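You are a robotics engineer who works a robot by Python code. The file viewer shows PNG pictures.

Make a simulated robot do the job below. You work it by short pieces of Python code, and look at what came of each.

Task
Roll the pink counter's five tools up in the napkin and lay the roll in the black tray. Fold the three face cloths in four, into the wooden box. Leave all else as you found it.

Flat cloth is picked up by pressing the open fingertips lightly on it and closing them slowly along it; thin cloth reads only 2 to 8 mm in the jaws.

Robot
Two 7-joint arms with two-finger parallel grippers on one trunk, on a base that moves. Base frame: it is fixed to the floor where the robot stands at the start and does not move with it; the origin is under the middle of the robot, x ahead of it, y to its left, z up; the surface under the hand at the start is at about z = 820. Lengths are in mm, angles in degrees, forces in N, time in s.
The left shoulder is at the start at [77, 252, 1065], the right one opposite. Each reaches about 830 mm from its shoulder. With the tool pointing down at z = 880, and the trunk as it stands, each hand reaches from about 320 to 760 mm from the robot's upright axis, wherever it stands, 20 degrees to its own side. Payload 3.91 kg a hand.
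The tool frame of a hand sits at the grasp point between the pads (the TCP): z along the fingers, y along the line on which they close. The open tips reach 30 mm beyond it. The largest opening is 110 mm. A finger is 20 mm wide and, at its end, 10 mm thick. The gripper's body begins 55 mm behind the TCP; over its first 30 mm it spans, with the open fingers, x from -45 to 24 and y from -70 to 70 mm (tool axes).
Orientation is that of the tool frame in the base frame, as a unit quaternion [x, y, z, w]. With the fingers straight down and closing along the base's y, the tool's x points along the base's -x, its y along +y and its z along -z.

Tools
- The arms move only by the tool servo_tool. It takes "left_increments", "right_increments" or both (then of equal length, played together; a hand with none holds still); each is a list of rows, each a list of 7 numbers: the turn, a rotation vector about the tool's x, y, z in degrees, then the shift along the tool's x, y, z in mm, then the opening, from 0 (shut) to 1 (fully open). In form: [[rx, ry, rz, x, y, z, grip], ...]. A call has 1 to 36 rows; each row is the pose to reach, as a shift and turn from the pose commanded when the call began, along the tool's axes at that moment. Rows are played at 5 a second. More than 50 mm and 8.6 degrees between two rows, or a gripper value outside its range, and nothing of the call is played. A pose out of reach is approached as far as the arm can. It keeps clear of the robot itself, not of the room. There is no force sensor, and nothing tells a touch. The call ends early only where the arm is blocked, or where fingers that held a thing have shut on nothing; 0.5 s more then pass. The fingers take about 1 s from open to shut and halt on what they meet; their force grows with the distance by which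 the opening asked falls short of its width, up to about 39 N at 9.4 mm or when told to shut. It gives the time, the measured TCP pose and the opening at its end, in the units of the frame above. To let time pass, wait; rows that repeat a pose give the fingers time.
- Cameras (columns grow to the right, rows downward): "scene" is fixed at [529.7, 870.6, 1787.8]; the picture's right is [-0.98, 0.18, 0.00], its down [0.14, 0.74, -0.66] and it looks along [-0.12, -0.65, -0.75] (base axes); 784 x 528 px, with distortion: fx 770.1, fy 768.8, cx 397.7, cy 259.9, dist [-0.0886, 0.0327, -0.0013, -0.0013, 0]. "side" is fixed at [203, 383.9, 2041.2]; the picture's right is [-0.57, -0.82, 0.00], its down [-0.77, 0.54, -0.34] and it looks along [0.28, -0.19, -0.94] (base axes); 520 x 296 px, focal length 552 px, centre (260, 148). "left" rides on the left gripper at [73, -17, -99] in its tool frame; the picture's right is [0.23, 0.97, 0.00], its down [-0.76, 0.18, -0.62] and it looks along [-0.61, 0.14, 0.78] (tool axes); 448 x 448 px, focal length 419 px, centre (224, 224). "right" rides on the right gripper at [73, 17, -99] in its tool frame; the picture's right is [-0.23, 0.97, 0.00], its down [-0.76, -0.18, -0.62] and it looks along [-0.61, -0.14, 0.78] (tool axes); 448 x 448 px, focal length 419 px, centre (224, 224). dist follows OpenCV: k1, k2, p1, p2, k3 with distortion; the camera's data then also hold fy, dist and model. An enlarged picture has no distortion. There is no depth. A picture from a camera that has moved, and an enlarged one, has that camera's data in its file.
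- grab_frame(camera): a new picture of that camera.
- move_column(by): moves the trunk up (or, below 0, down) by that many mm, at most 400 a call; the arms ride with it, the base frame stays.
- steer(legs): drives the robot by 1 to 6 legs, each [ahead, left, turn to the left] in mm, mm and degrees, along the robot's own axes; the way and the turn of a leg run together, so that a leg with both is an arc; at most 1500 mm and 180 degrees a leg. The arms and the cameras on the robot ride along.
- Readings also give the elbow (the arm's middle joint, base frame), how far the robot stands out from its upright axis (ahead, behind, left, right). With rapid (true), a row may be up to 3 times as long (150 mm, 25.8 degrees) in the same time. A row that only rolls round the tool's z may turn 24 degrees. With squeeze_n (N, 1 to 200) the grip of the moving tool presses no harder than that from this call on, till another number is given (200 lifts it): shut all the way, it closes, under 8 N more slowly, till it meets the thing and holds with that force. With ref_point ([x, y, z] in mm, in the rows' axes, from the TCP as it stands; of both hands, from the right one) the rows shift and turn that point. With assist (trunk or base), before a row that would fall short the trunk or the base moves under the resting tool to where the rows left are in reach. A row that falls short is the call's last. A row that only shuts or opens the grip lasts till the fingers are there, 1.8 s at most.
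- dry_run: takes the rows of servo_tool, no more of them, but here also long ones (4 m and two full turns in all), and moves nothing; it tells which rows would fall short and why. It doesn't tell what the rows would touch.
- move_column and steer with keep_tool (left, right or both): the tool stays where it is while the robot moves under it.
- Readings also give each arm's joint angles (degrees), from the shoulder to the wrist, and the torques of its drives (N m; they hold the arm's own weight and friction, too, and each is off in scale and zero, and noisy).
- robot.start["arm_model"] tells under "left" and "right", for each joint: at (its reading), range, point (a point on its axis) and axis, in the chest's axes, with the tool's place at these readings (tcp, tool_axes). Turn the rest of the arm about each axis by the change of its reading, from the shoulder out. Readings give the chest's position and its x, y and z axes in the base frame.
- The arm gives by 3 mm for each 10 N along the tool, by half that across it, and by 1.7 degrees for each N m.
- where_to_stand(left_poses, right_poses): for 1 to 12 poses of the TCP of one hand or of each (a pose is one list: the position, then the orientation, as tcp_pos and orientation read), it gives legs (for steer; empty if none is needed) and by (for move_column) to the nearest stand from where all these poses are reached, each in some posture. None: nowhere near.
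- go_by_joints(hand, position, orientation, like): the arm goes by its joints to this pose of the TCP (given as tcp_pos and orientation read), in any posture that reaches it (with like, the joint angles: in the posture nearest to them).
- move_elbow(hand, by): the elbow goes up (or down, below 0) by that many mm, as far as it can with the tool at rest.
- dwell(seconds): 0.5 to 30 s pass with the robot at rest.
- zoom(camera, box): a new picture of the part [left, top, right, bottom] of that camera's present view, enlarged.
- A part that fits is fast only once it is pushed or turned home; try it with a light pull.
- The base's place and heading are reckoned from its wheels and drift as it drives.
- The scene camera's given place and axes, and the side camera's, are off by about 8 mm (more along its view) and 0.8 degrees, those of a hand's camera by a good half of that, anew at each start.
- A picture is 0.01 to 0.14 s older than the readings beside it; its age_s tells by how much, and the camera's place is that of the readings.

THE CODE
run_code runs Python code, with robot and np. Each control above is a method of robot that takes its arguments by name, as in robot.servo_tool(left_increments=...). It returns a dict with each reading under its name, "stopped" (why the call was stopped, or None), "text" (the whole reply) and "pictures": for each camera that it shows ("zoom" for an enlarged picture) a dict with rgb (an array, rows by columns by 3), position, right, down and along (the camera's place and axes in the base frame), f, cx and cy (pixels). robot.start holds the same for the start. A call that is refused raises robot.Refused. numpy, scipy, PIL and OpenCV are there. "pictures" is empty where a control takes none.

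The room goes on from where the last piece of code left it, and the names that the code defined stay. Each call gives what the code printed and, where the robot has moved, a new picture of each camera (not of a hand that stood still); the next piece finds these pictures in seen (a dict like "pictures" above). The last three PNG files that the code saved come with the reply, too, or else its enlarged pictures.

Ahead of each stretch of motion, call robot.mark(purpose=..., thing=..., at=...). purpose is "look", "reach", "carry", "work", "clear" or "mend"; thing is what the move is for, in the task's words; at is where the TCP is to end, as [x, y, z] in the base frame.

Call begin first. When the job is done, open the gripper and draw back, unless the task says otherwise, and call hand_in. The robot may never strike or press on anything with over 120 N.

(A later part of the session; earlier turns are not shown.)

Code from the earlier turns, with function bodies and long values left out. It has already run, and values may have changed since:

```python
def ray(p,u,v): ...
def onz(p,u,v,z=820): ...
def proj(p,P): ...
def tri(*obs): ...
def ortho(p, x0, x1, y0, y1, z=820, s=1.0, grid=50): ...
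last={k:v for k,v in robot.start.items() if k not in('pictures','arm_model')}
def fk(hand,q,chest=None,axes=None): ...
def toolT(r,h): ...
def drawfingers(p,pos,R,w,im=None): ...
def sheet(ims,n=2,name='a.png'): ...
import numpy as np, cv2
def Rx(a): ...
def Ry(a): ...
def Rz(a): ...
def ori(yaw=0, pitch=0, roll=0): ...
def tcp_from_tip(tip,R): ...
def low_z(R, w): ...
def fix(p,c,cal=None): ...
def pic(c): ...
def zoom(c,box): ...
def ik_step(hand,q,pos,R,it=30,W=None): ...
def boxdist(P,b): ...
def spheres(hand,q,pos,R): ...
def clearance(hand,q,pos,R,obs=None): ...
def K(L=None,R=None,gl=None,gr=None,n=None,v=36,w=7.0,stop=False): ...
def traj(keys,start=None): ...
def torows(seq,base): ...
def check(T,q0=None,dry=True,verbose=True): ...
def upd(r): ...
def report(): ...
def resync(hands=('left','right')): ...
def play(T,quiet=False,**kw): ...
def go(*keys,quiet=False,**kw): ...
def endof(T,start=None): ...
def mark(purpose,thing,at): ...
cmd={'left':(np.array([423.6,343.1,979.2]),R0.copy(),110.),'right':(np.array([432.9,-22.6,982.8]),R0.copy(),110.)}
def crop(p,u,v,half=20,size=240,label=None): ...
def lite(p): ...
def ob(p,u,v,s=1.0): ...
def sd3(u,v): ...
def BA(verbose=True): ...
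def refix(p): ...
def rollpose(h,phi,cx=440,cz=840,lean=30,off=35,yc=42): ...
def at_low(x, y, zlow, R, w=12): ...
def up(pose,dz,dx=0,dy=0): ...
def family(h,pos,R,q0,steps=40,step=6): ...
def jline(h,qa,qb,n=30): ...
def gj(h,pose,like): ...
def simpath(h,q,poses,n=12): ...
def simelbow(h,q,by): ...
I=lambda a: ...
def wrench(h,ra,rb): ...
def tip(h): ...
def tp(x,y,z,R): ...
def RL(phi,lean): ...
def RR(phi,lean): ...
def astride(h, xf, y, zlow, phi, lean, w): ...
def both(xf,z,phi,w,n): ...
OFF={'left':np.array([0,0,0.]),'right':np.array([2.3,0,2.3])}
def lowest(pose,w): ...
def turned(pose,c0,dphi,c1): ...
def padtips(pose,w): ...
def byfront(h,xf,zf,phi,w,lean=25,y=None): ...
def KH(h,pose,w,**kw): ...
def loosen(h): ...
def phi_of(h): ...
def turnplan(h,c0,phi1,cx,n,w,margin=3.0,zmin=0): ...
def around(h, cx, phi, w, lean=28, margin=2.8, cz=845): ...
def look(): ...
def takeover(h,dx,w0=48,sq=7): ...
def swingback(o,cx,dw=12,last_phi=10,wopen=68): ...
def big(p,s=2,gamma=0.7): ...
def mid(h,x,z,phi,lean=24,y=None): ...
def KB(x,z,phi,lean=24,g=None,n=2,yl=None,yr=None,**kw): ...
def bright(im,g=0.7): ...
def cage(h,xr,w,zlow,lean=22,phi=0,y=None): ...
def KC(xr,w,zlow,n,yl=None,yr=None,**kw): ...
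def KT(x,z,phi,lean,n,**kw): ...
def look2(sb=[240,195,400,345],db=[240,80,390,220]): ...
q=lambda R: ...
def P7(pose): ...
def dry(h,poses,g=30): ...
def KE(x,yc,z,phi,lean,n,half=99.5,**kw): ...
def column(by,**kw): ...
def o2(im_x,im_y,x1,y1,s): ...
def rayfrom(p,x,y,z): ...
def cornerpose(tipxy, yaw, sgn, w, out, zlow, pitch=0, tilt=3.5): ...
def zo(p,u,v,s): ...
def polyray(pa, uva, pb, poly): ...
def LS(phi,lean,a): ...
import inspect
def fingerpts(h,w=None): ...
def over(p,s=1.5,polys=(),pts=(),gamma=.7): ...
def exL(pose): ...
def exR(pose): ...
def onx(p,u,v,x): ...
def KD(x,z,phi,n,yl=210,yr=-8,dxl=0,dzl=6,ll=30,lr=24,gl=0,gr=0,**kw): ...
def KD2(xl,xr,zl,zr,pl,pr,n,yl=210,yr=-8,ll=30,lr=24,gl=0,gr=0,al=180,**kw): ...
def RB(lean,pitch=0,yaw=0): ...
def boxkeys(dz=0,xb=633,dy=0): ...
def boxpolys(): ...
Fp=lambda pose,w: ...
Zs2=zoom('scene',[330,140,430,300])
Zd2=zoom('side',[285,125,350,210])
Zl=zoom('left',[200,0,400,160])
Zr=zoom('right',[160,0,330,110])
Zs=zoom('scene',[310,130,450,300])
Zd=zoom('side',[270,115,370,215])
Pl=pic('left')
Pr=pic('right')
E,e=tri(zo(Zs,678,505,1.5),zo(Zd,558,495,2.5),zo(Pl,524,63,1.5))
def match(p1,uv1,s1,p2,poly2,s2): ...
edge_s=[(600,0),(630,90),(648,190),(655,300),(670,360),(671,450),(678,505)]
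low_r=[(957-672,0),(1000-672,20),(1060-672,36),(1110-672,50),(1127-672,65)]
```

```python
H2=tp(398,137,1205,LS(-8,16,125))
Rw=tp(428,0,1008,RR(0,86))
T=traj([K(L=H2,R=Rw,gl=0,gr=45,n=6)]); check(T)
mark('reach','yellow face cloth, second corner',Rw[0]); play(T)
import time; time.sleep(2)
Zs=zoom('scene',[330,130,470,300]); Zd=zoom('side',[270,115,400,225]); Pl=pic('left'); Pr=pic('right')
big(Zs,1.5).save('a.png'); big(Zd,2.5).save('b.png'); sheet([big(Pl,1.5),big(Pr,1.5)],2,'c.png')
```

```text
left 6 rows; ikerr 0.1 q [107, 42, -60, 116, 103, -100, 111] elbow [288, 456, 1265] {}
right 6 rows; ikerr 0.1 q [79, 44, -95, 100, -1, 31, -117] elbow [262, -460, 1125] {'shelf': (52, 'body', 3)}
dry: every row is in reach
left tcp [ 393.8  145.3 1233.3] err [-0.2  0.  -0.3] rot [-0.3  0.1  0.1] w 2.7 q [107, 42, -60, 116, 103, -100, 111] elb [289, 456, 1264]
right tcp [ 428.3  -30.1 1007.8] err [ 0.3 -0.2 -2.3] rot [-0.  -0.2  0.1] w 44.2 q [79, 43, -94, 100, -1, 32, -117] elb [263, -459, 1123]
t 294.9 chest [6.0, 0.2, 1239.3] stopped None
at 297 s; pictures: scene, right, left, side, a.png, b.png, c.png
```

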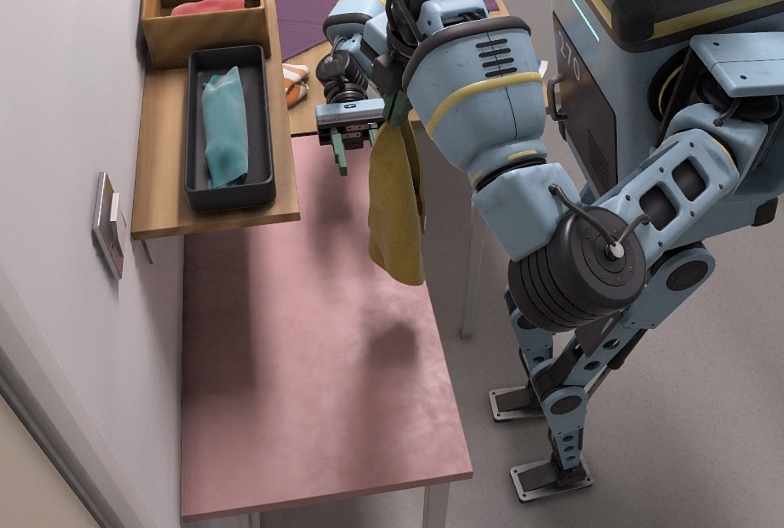

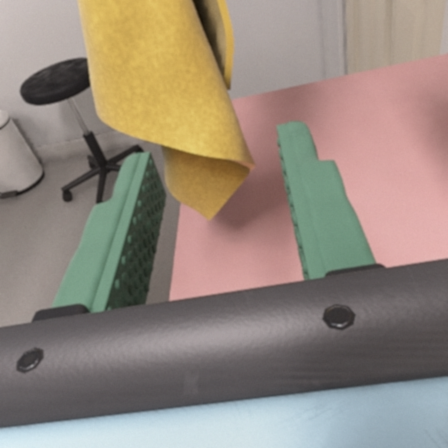

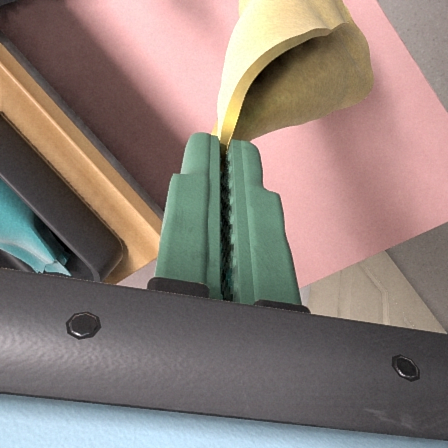

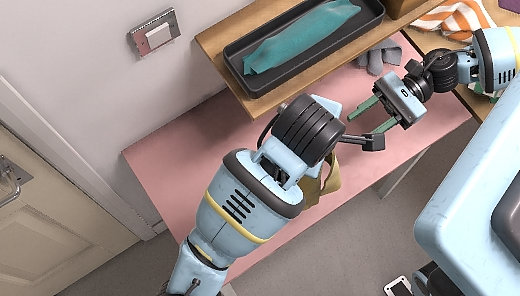

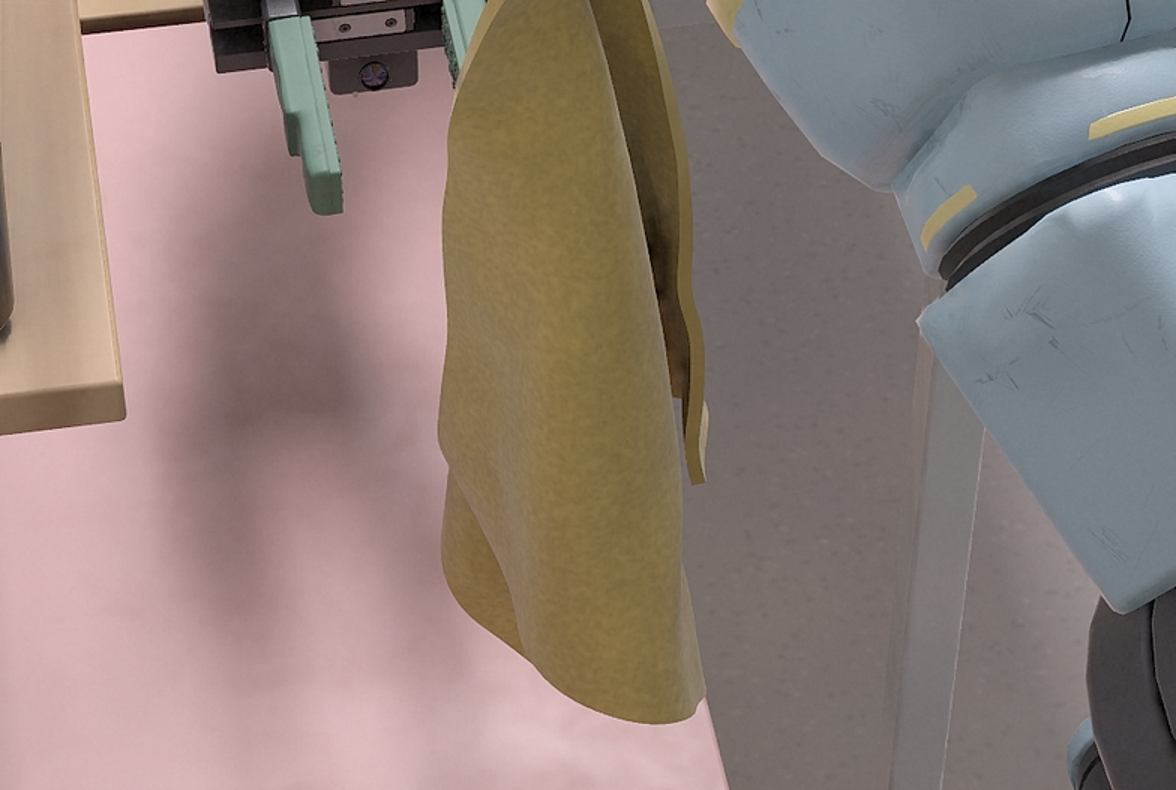

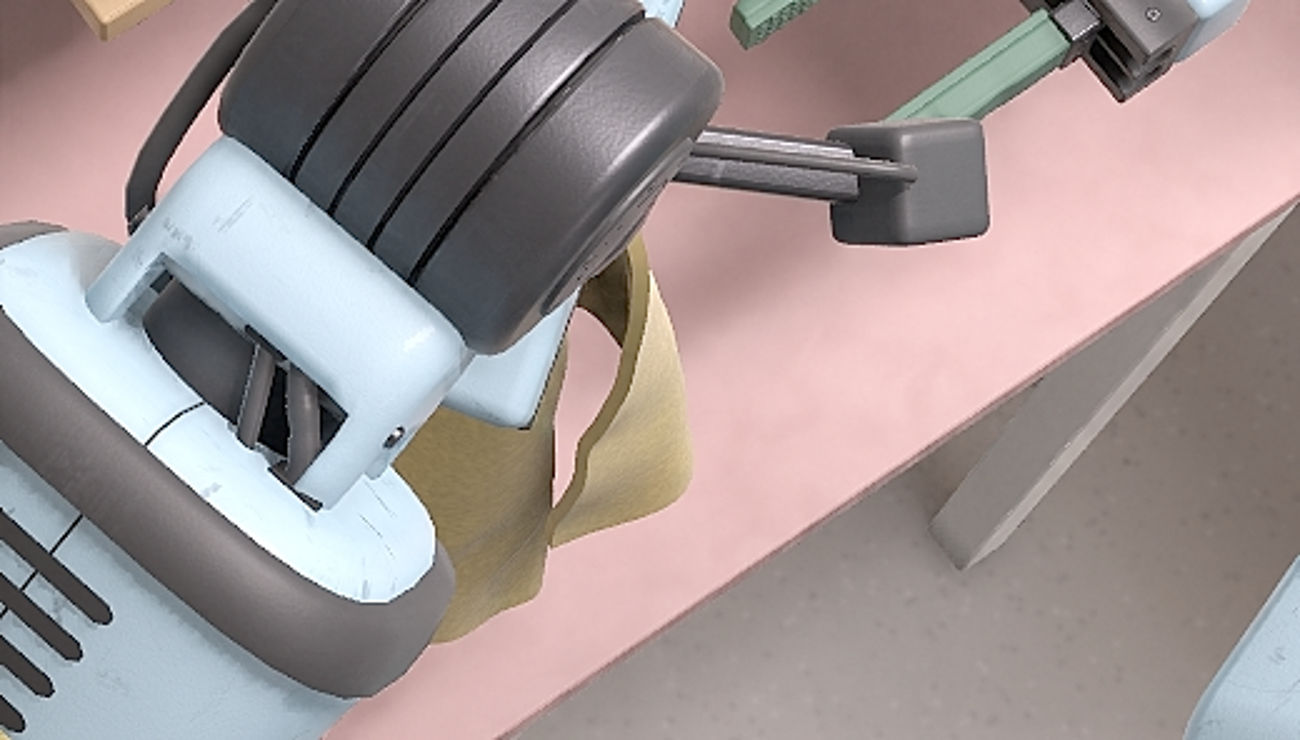

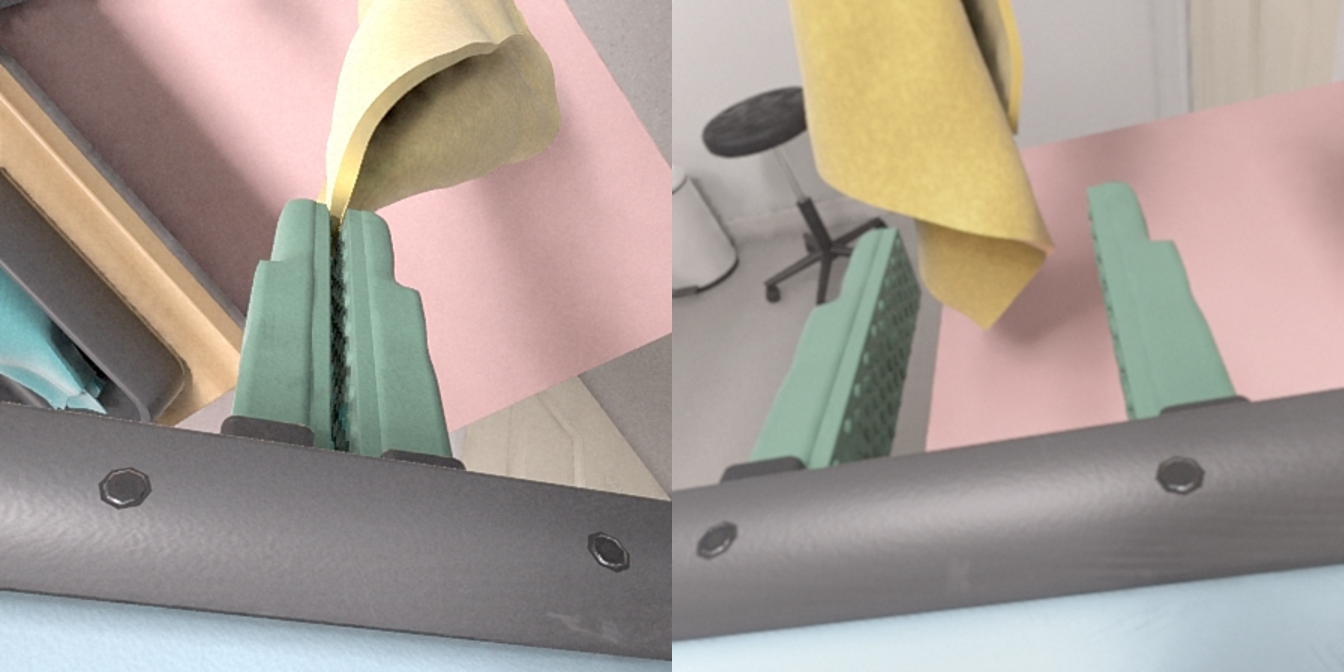

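```python
Zr=zoom('right',[150,0,300,190]); Zs=zoom('scene',[345,200,425,290])
big(Zr,2).save('a.png'); big(Zs,1.3).save('b.png')
o,d=ray(*zo(Pr,1014-672,133,1.5))
for y in (100,110,120,130,140,150,160):
    X=o+d*(y-o[1])/d[1]; print(X,round(np.linalg.norm(X-tip('left')),1),(proj(Zs,X[None])[0]+.5)*1.3)
print(np.linalg.norm(np.array([394.3,144.5,996.3])-[435,135,1205]))
```

```text
[428.9 100.  988. ] 222.3 [399.2 177.2]
[428.2 110.  983.5] 225.2 [411.6 230.7]
[427.4 120.  979. ] 228.6 [424.1 284.6]
[426.6 130.  974.5] 232.4 [436.6 338.7]
[425.8 140.  970. ] 236.7 [449.2 393.2]
[425.1 150.  965.4] 241.4 [461.8 448. ]
[424.3 160.  960.9] 246.6 [474.6 503. ]
212.8436750293511
at 297 s; pictures: a.png, b.png
```

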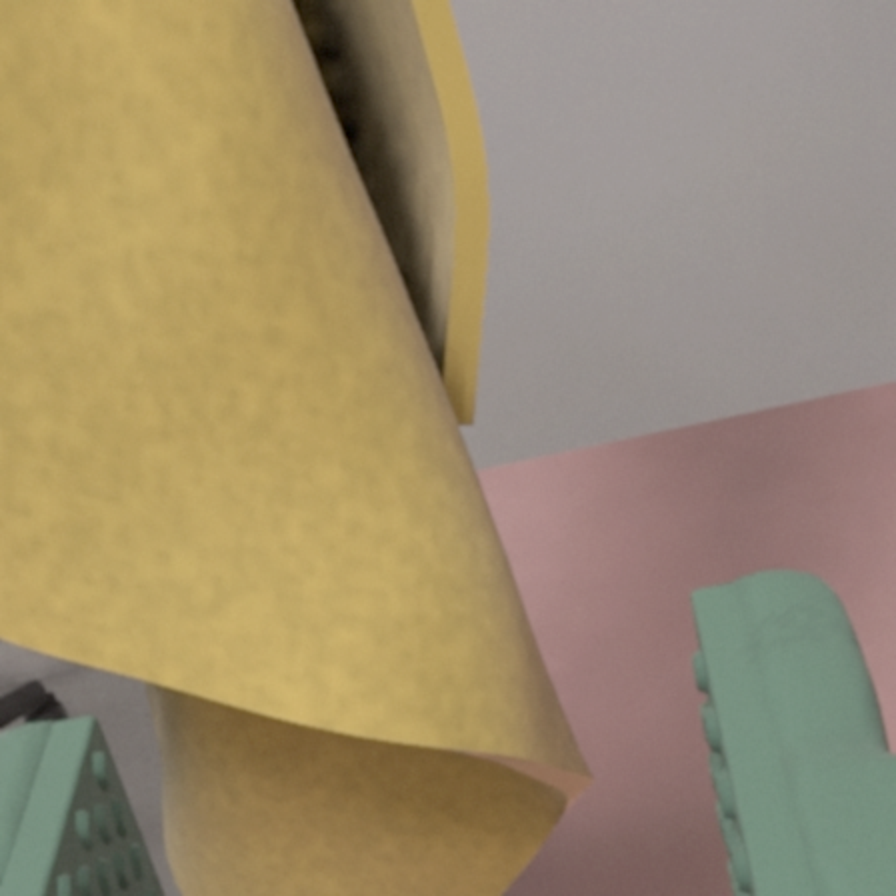

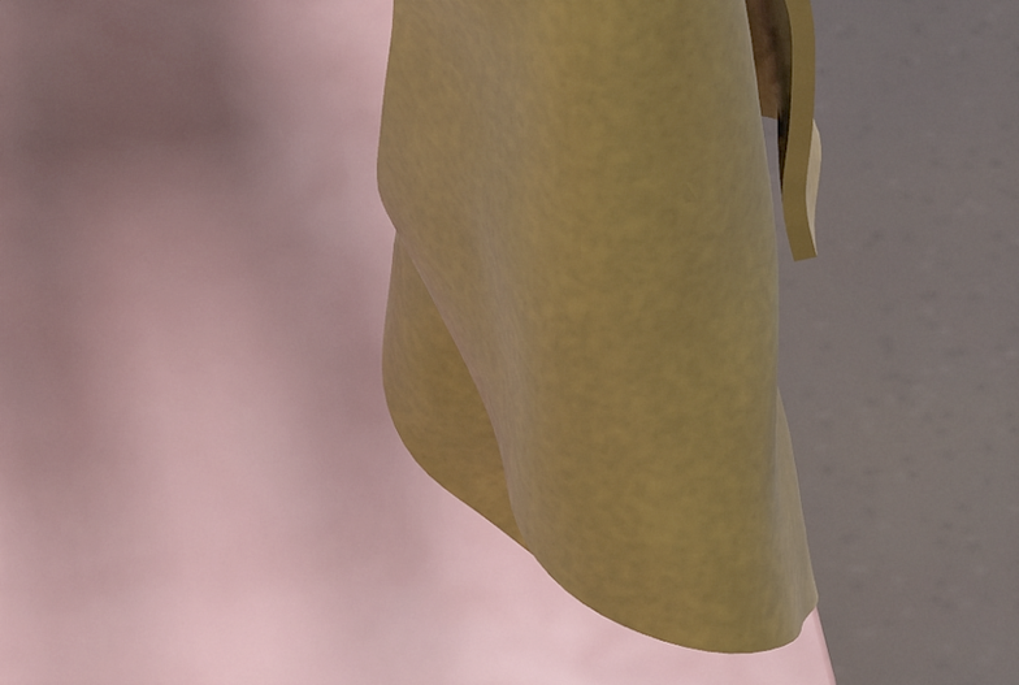

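```python
Zr0=zoom('right',[150,0,300,190])
Rw=tp(440,62,1043,RR(0,86))
T=traj([K(R=Rw,gr=32,n=4)]); check(T)
mark('reach','yellow face cloth, second corner',Rw[0]); play(T)
Zr1=zoom('right',[110,20,330,250])
sheet([big(Zr0,1.7),big(Zr1,1.7)],2,'a.png'); big(zoom('scene',[330,130,470,300]),1.3).save('b.png')
```

```text
right 4 rows; ikerr 0.2 q [84, 35, -95, 99, 0, 24, -112] elbow [297, -420, 1136] {'shelf': (18, 'body', 3), 'tray': (52, 'body', 3)}
dry: every row is in reach
left tcp [ 393.9  145.  1233.3] err [-0.1 -0.3 -0.3] rot [-0.3  0.1  0.1] w 2.7 q [107, 42, -60, 116, 103, -100, 111] elb [289, 456, 1264]
right tcp [ 440.6   31.5 1042.9] err [ 0.6 -0.6 -2.2] rot [ 0.  -0.3 -0.3] w 32.3 q [83, 35, -94, 99, -1, 24, -112] elb [295, -420, 1132]
t 297.9 chest [6.0, 0.2, 1239.4] stopped None
at 298 s; pictures: scene, right, side, a.png, b.png
```

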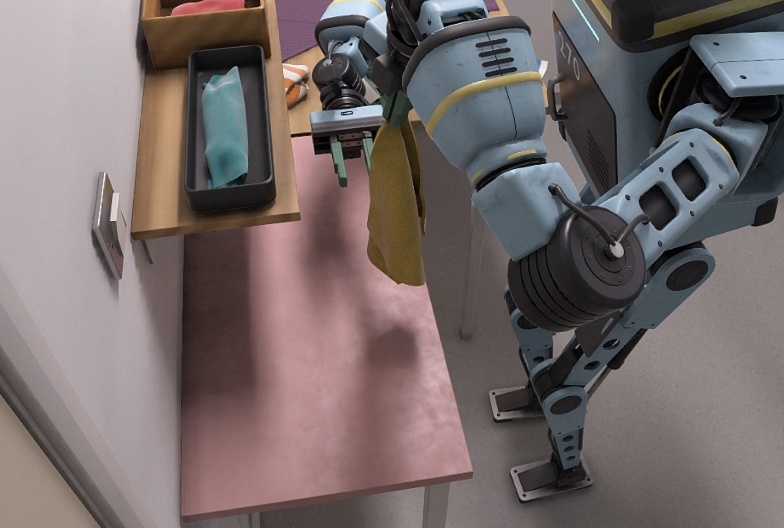

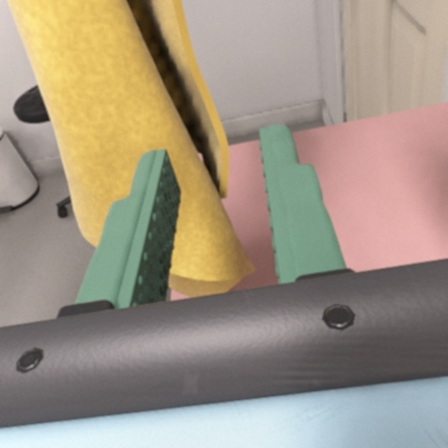

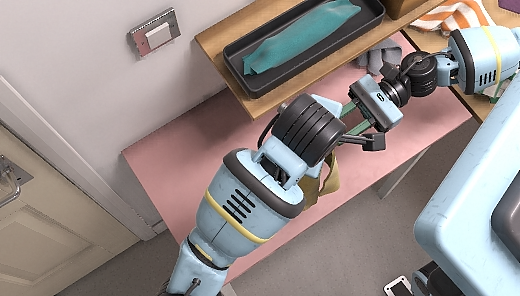

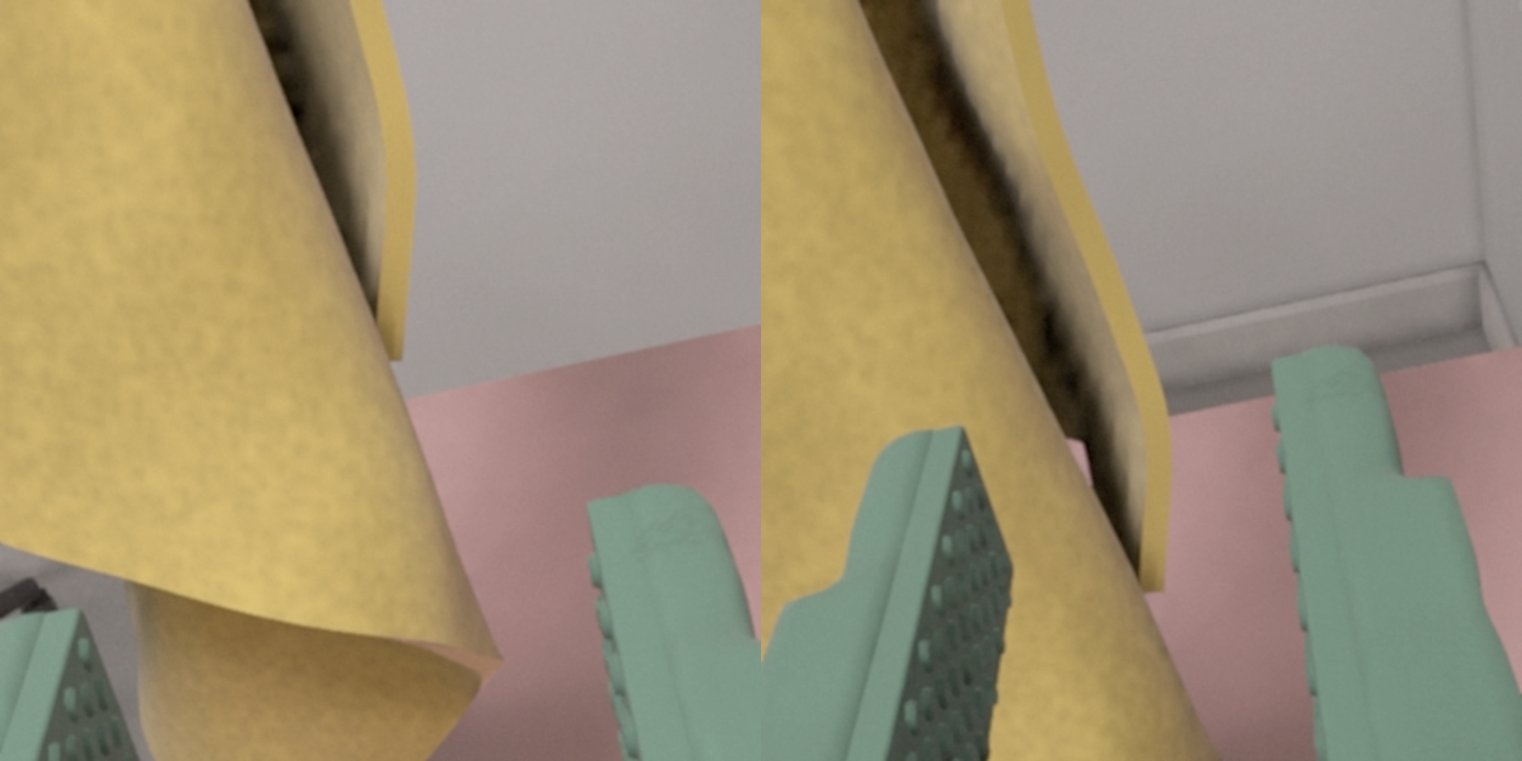

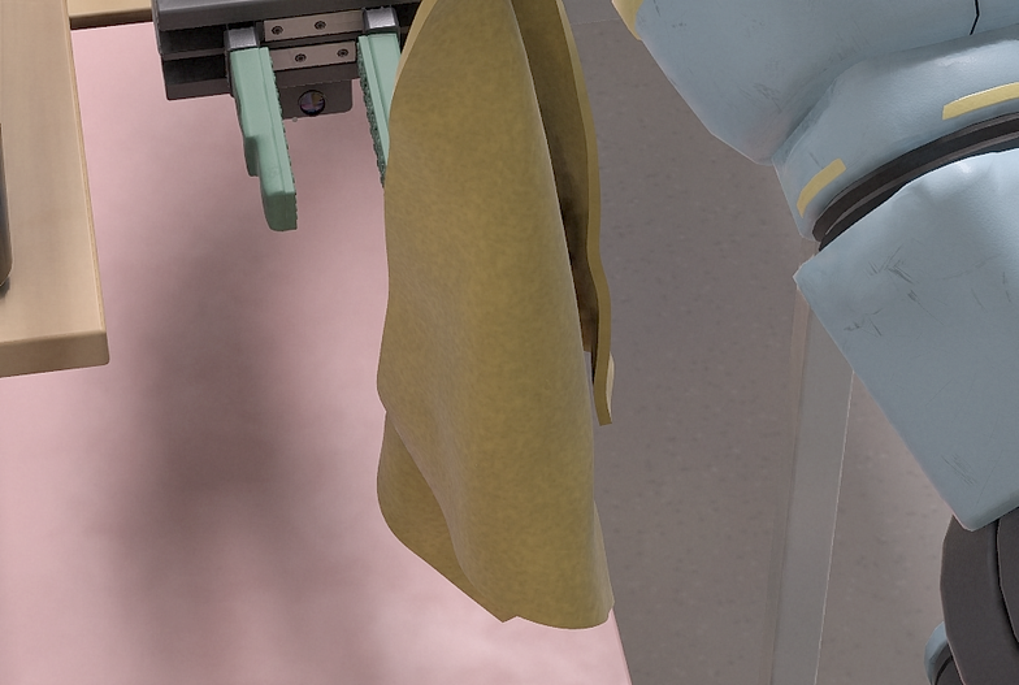

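```python
B,e=tri(zo(Zr0,394,360,1.7),zo(Zr1,1152-761,592,1.7)); print(B,e,np.linalg.norm(B-tip('left')))
print(tri(zo(Zr0,402,200,1.7),zo(Zr1,1157-761,450,1.7)))
e1=[(1015-761,0),(1035-761,110),(1065-761,190),(1110-761,290),(1147-761,380),(1158-761,450),(1152-761,592)]
for uv in [(400,270),(402,180),(390,90),(366,0)]: print(uv,match(Zr0,uv,1.7,Zr1,e1,1.7))
def ony(p,u,v,y):
    o,d=ray(p,u,v); return o+d*(y-o[1])/d[1]
for y in (100,110,120):
    print(y,[ony(*zo(Zr1,u,v,1.7),y) for u,v in e1[1:5]],'lobe',[ony(*zo(Zr1,u-761,v,1.7),y) for u,v in [(915,130),(985,275),(1050,410)]])
```

```text
[427.6 123.1 976.6] [0.4, 0.4] 230.68821451030064
(array([433. , 138.8, 994.6]), [0.3, 0.3])
(400, 270) (array([425.9, 206.4, 957.1]), 0.0)
(402, 180) (array([432.8, 149. , 994.1]), 0.0)
(390, 90) (array([ 434.3,  138.8, 1010.8]), 0.0)
(366, 0) (array([ 433.7,  132.9, 1024.9]), 0.0)
100 [array([ 434.2,  100. , 1068.4]), array([ 435.1,  100. , 1058.3]), array([ 437.3,  100. , 1044.3]), array([ 439.1,  100. , 1030.6])] lobe [array([ 419.8,  100. , 1069.3]), array([ 422.4,  100. , 1049.9]), array([ 425.2,  100. , 1029.1])]
110 [array([ 432.8,  110. , 1064.9]), array([ 433.8,  110. , 1054.3]), array([ 436.1,  110. , 1039.5]), array([ 437.9,  110. , 1024.8])] lobe [array([ 417.5,  110. , 1065.9]), array([ 420.2,  110. , 1045.4]), array([ 423.2,  110. , 1023.2])]
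120 [array([ 431.3,  120. , 1061.5]), array([ 432.4,  120. , 1050.2]), array([ 434.8,  120. , 1034.6]), array([ 436.8,  120. , 1019.1])] lobe [array([ 415.2,  120. , 1062.5]), array([ 418.1,  120. , 1040.8]), array([ 421.2,  120. , 1017.4])]
at 298 s; pictures: none, as the robot has not moved
```

```python
Rw=tp(438.5,149,987,RR(0,86))
T=traj([K(R=tp(439.5,115,1045,RR(0,86)),gr=25,n=3),K(R=tp(439.5,147,1038,RR(0,86)),gr=25,n=3),K(R=Rw,gr=25,n=4)]); check(T,dry=False)
mark('reach','yellow face cloth, second corner',Rw[0]); play(T)
Zr1=zoom('right',[110,20,330,250])
sheet([big(pic('right'),1.7),big(Zr1,1.7)],2,'a.png'); big(zoom('scene',[330,160,450,290]),1.3).save('b.png')
```

```text
right 10 rows; ikerr 0.1 q [76, 20, -93, 87, -3, 22, -116] elbow [311, -339, 1085] {'shelf': (17, 'body', 2), 'tray': (51, 'body', 2)}
left tcp [ 393.9  145.1 1233.4] err [-0.1 -0.2 -0.2] rot [-0.3  0.1  0.1] w 2.7 q [107, 42, -60, 116, 103, -100, 111] elb [289, 456, 1264]
right tcp [438.9 118.5 986.6] err [ 0.4 -0.6 -2.5] rot [-0.  -0.1 -0.1] w 24.1 q [76, 20, -93, 86, -2, 22, -117] elb [311, -339, 1084]
t 300.5 chest [6.0, 0.2, 1239.5] stopped None
at 302 s; pictures: scene, right, side, a.png, b.png
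```

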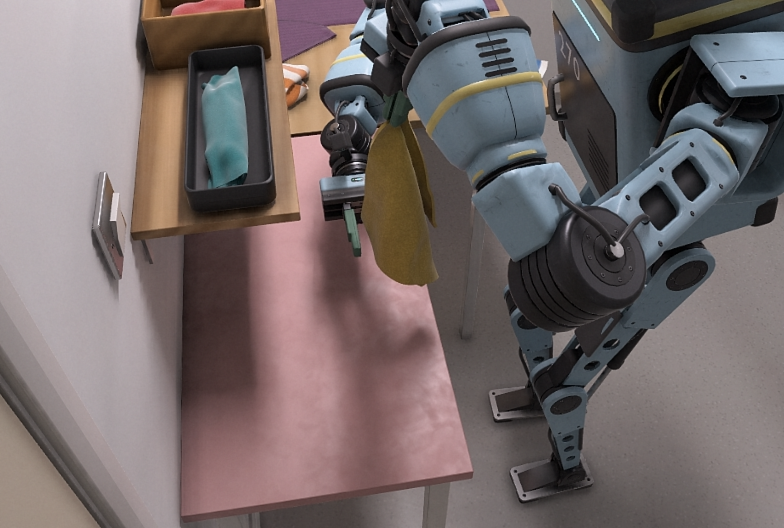

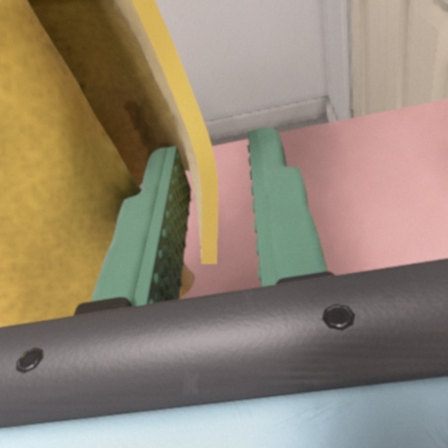

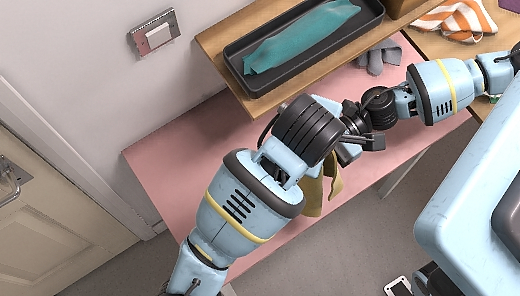

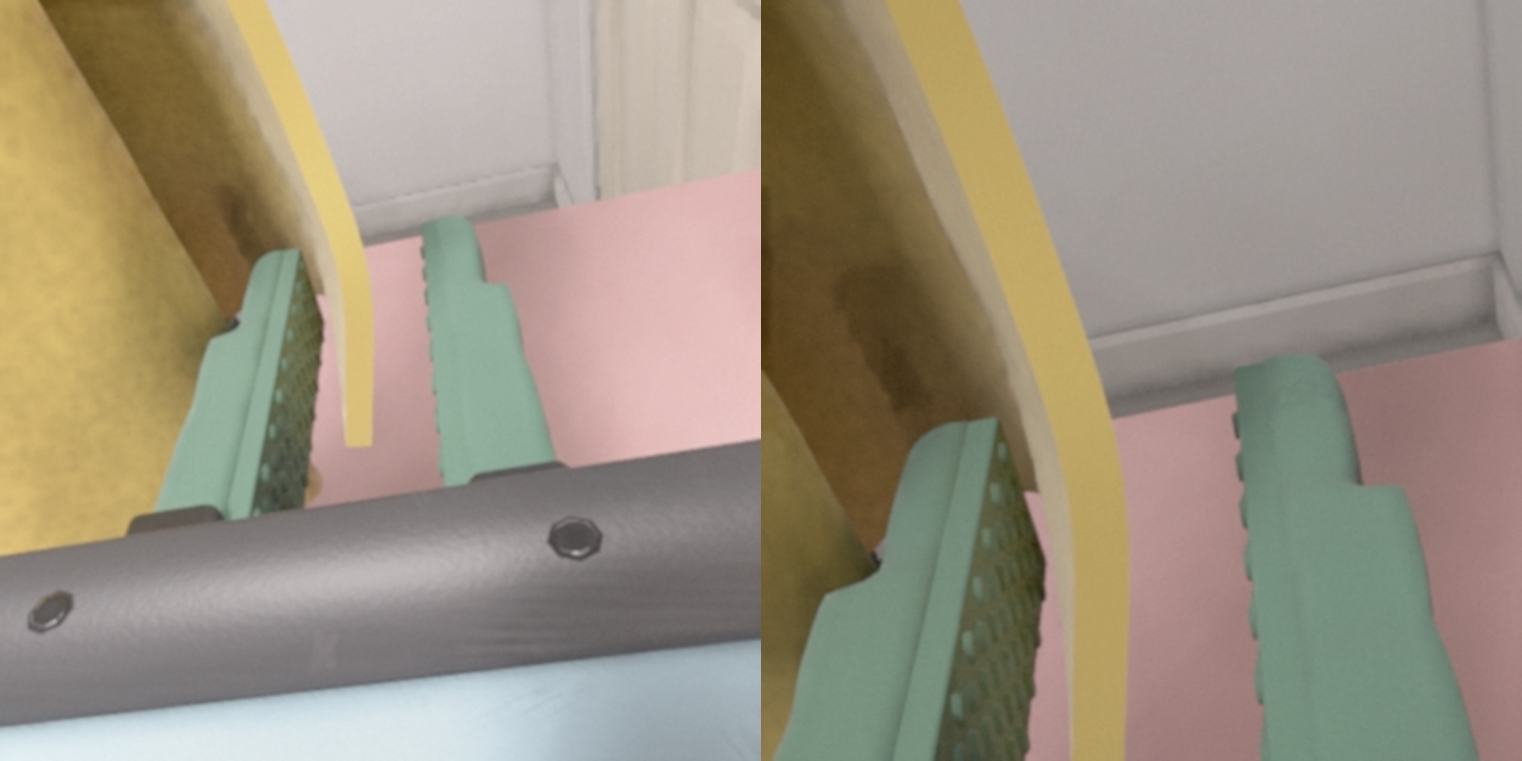

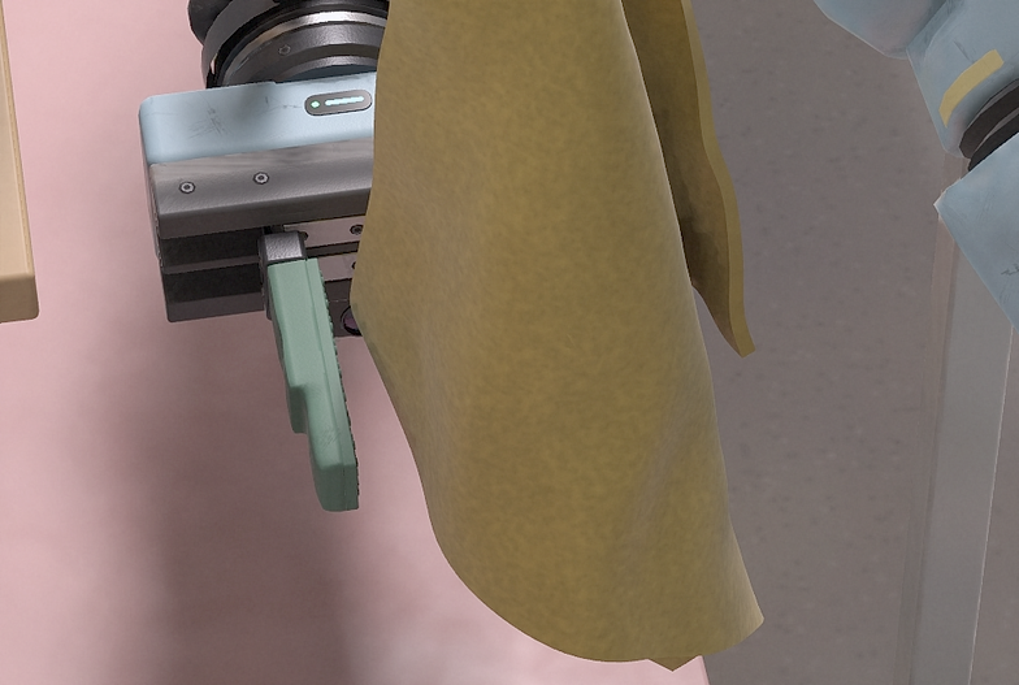

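```python
Pr=pic('right'); Zs=zoom('scene',[330,160,450,290])
big(Pr,2).save('a.png'); big(Zs,1.3).save('b.png')
p,R,_=cmd['right']; p=np.array(last['right_tcp_pos'])
for y in (105,110,115,120,125,130):
    X=ony(Pr,209,263,y); print(X,'tool',R.T@(X-p),round(np.linalg.norm(X-tip('left')),1),(proj(Zs,X[None])[0]+.5)*1.3)
```

```text
[434.1 105.  981.1] tool [ -6.5  -4.8 -13.1] 229.1 [391.8 366.9]
[432.8 110.  975.7] tool [-11.4  -6.1  -7.7] 233.4 [399.9 392.7]
[431.4 115.  970.4] tool [-16.4  -7.5  -2.4] 238.0 [408.  418.4]
[430.  120.  965.1] tool [-21.3  -8.9   3. ] 242.6 [416.1 444.1]
[428.6 125.  959.8] tool [-26.3 -10.3   8.4] 247.4 [424.2 469.7]
[427.3 130.  954.5] tool [-31.2 -11.6  13.7] 252.3 [432.2 495.4]
at 303 s; pictures: a.png, b.png
```

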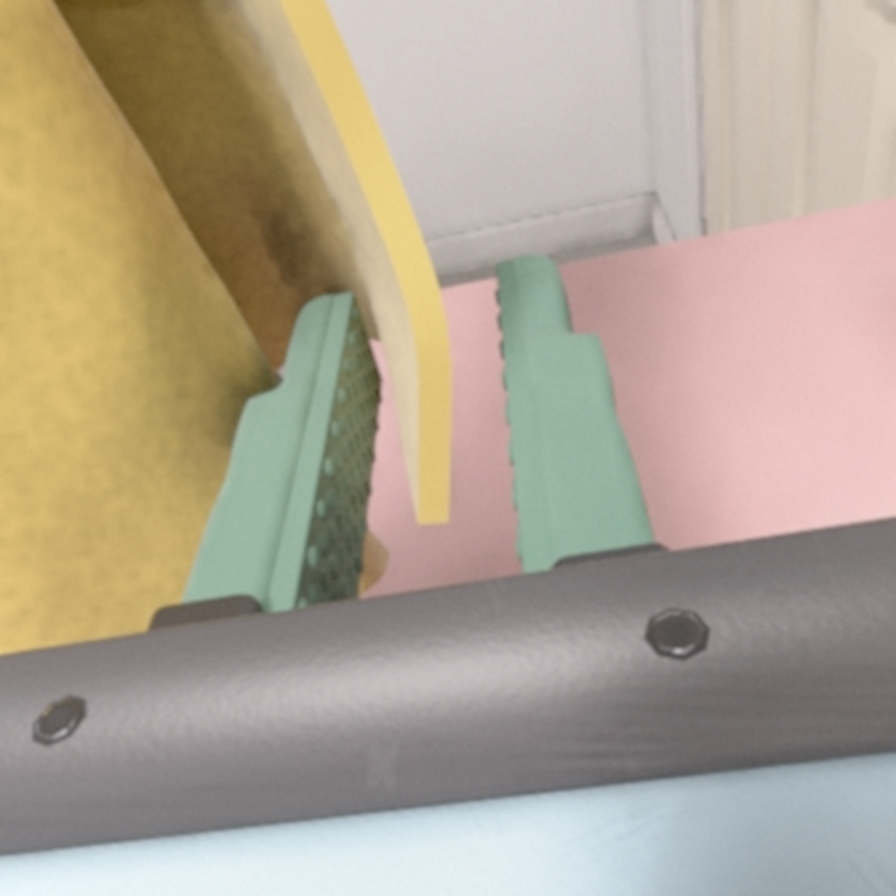

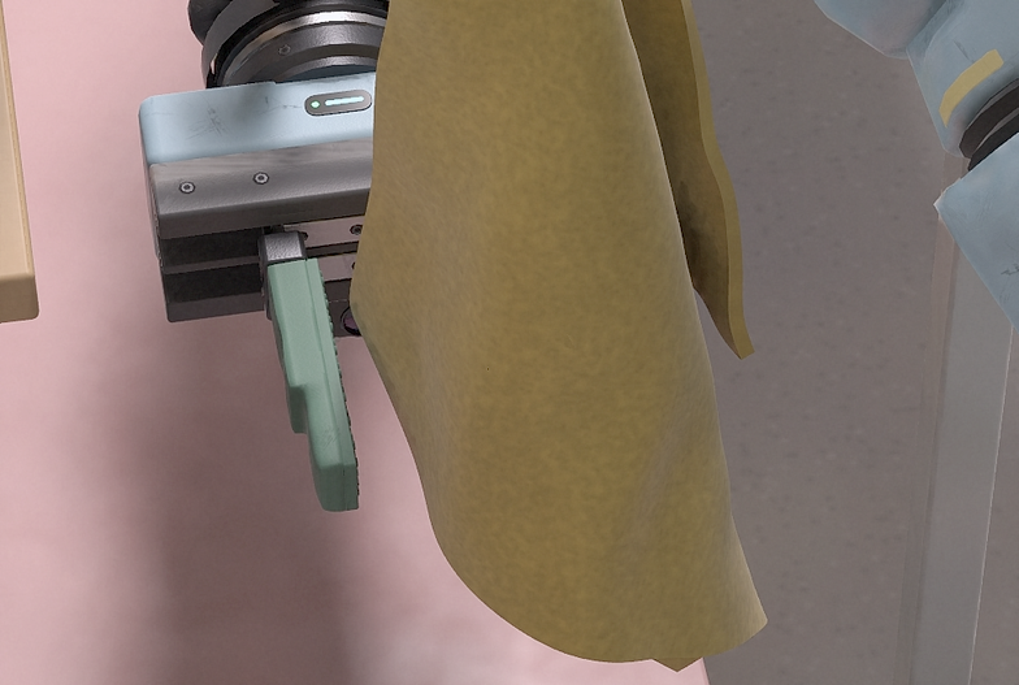

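```python
Rw=tp(437.5,121,994,RR(0,86))
T=traj([K(R=Rw,gr=18,n=3),K(R=Rw,gr=0,n=3),K(R=Rw,gr=0,n=1)])
mark('reach','yellow face cloth, second corner',Rw[0]); play(T,squeeze_n=30)
Zr1=zoom('right',[130,80,310,290])
sheet([big(pic('right'),1.7),big(Zr1,1.7)],2,'a.png'); big(zoom('scene',[330,160,450,290]),1.3).save('b.png')
```

```text
left tcp [ 393.9  145.1 1233.3] err [-0.1 -0.2 -0.3] rot [-0.3  0.1  0.1] w 2.7 q [107, 42, -60, 116, 103, -100, 111] elb [289, 456, 1264]
right tcp [437.7  90.4 994.2] err [ 0.2 -0.7 -1.9] rot [ 0.  -0.2 -0.2] w 2.4 q [77, 25, -93, 90, -2, 23, -116] elb [305, -365, 1091]
t 304.8 chest [5.9, 0.2, 1239.5] stopped None
at 306 s; pictures: scene, right, side, a.png, b.png
```

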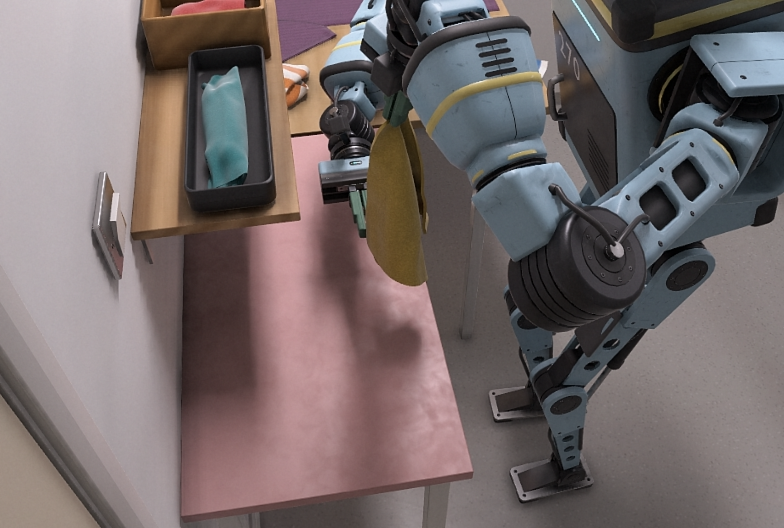

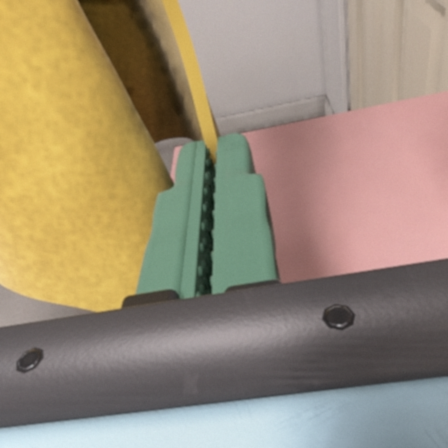

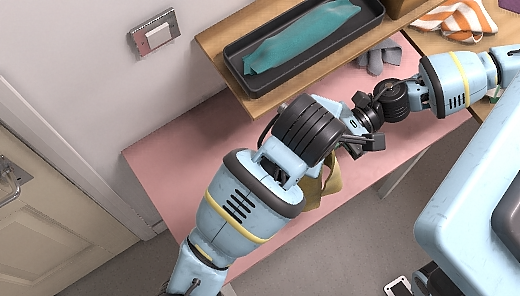

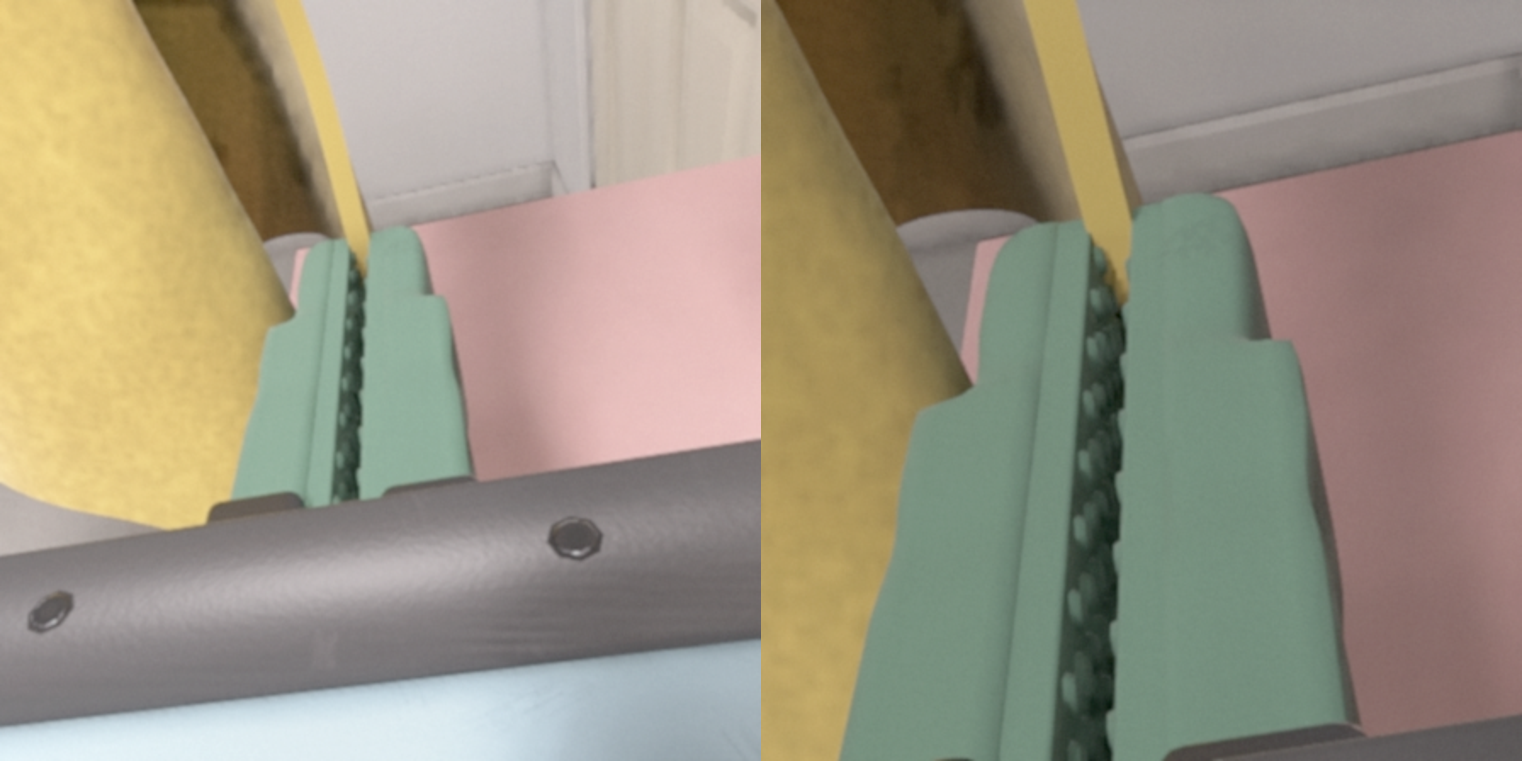

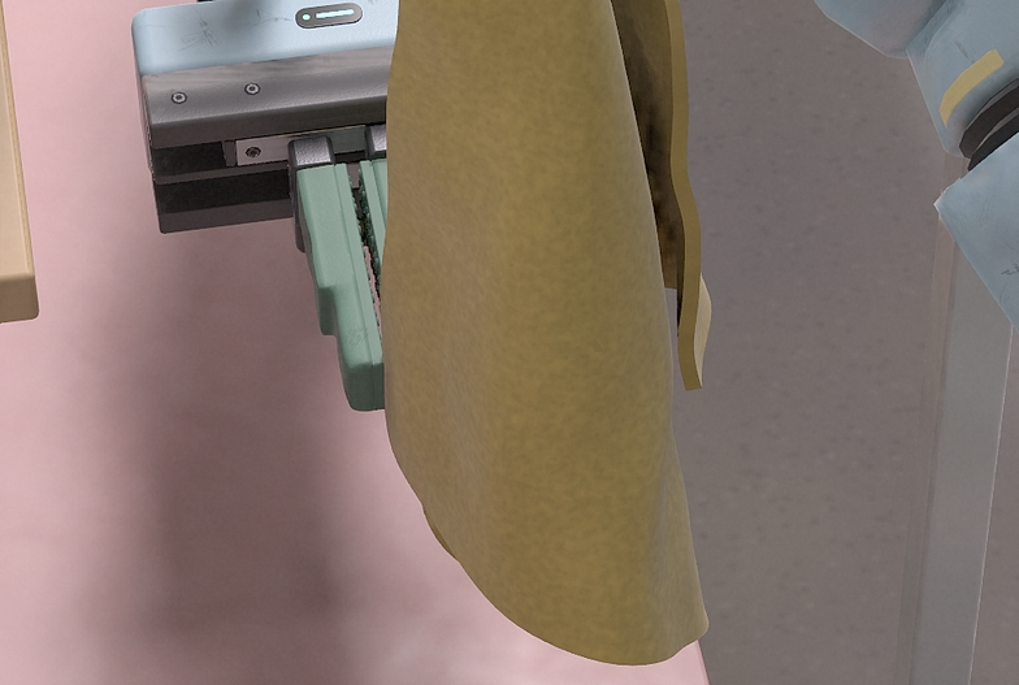

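```python
def exL2(pose): p,R=pose; return p+R@np.array([-10,0,27.])
def exR2(pose): p,R=pose; return p+R@np.array([10,0,18.])-OFF['right']
print('now',np.linalg.norm(exL2(cmd['left'][:2])-exR2(cmd['right'][:2])))
keys=[K(L=tp(398,182,1180,LS(-8,22,64)),R=tp(412,62,1035,RR(-4,57)),gl=0,gr=0,n=8),
      K(L=tp(380,210,1100,LS(-8,30,0)),R=tp(382,-5,1094,RR(-8,27)),gl=0,gr=0,n=9)]
T=traj(keys)
for a,b in zip(T['left'],T['right']): print(round(np.linalg.norm(exL2(a[:2])-exR2(b[:2])),1),end=' ')
print(); check(T)
```

```text
now 209.708702995098
206.2 202.2 198.2 194.4 191.2 188.5 186.6 185.2 184.0 182.4 180.5 179.3 179.5 181.5 185.2 190.2 195.7 200.7 204.4 
left 19 rows; ikerr 0.2 q [75, 65, -46, 127, 101, -82, -33] elbow [175, 546, 1178] {}
right 19 rows; ikerr 0.2 q [162, 8, -145, 122, -5, 16, -63] elbow [220, -279, 1505] {'shelf': (34, 'body', 4)}
dry: every row is in reach
at 306 s; pictures: scene, side
```

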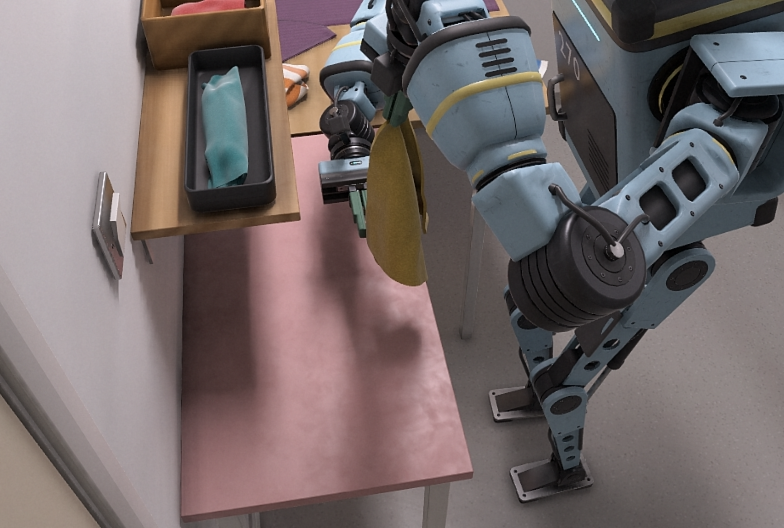

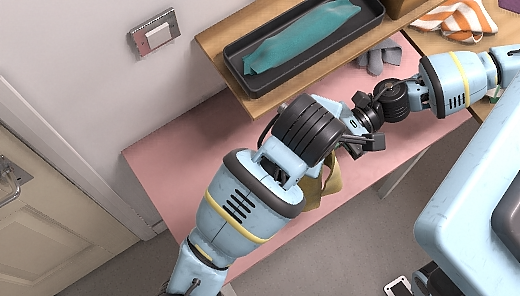

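```python
import itertools
for mid_ in [(412,62,1035,-4,57),(412,62,1020,-25,50),(412,62,1020,-35,50),(390,50,1020,-20,45),(380,50,1020,-30,60),(430,70,1010,-20,40),(430,70,1010,15,45)]:
    keys=[K(L=tp(398,182,1180,LS(-8,22,64)),R=tp(*mid_[:3],RR(*mid_[3:])),gl=0,gr=0,n=8),
      K(L=tp(380,210,1100,LS(-8,30,0)),R=tp(382,-5,1094,RR(-8,27)),gl=0,gr=0,n=9)]
    T=traj(keys); print(mid_,end=' '); check({'right':T['right']},dry=False)
print([k for k in last.keys()])
```

```text
(412, 62, 1035, -4, 57) right 19 rows; ikerr 0.2 q [162, 8, -145, 122, -5, 16, -63] elbow [220, -279, 1505] {'shelf': (34, 'body', 4)}
(412, 62, 1020, -25, 50) right 19 rows; ikerr 0.0 q [163, 6, -147, 122, 2, 16, -70] elbow [216, -270, 1509] {'shelf': (44, 'body', 2)}
(412, 62, 1020, -35, 50) right 19 rows; ikerr 0.2 q [163, 6, -147, 122, 2, 16, -70] elbow [216, -270, 1509] {'shelf': (47, 'body', 2)}
(390, 50, 1020, -20, 45) right 19 rows; ikerr 0.1 q [163, 6, -147, 122, 1, 16, -69] elbow [216, -272, 1508] {'shelf': (49, 'body', 2)}
(380, 50, 1020, -30, 60) right 19 rows; ikerr 0.0 q [163, 6, -147, 122, 3, 16, -71] elbow [216, -270, 1509] {'shelf': (54, 'body', 1)}
(430, 70, 1010, -20, 40) right 19 rows; ikerr 0.1 q [163, 6, -146, 122, 1, 16, -69] elbow [217, -272, 1508] {'shelf': (38, 'body', 2)}
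(430, 70, 1010, 15, 45) right 19 rows; ikerr 0.1 q [161, 10, -144, 122, -15, 17, -54] elbow [226, -289, 1499] {'shelf': (2, 'body', 8), 'tray': (30, 'wrist', 7), 'box': (37, 'fore', 6)}
['stopped', 'text', 'time', 'left_tcp_pos', 'left_orientation', 'left_gripper_width', 'left_joint angles', 'left_joint torques', 'left_elbow', 'right_tcp_pos', 'right_orientation', 'right_gripper_width', 'right_joint angles', 'right_joint torques', 'right_elbow', 'trunk travel left (down, up)', 'robot x, y, heading', 'stands out', 'chest position', 'chest axes', "left joints allow a turn about the tool's z of", "right joints allow a turn about the tool's z of", 'stopped in row 7 (left hand)']
at 306 s; pictures: none, as the robot has not moved
```

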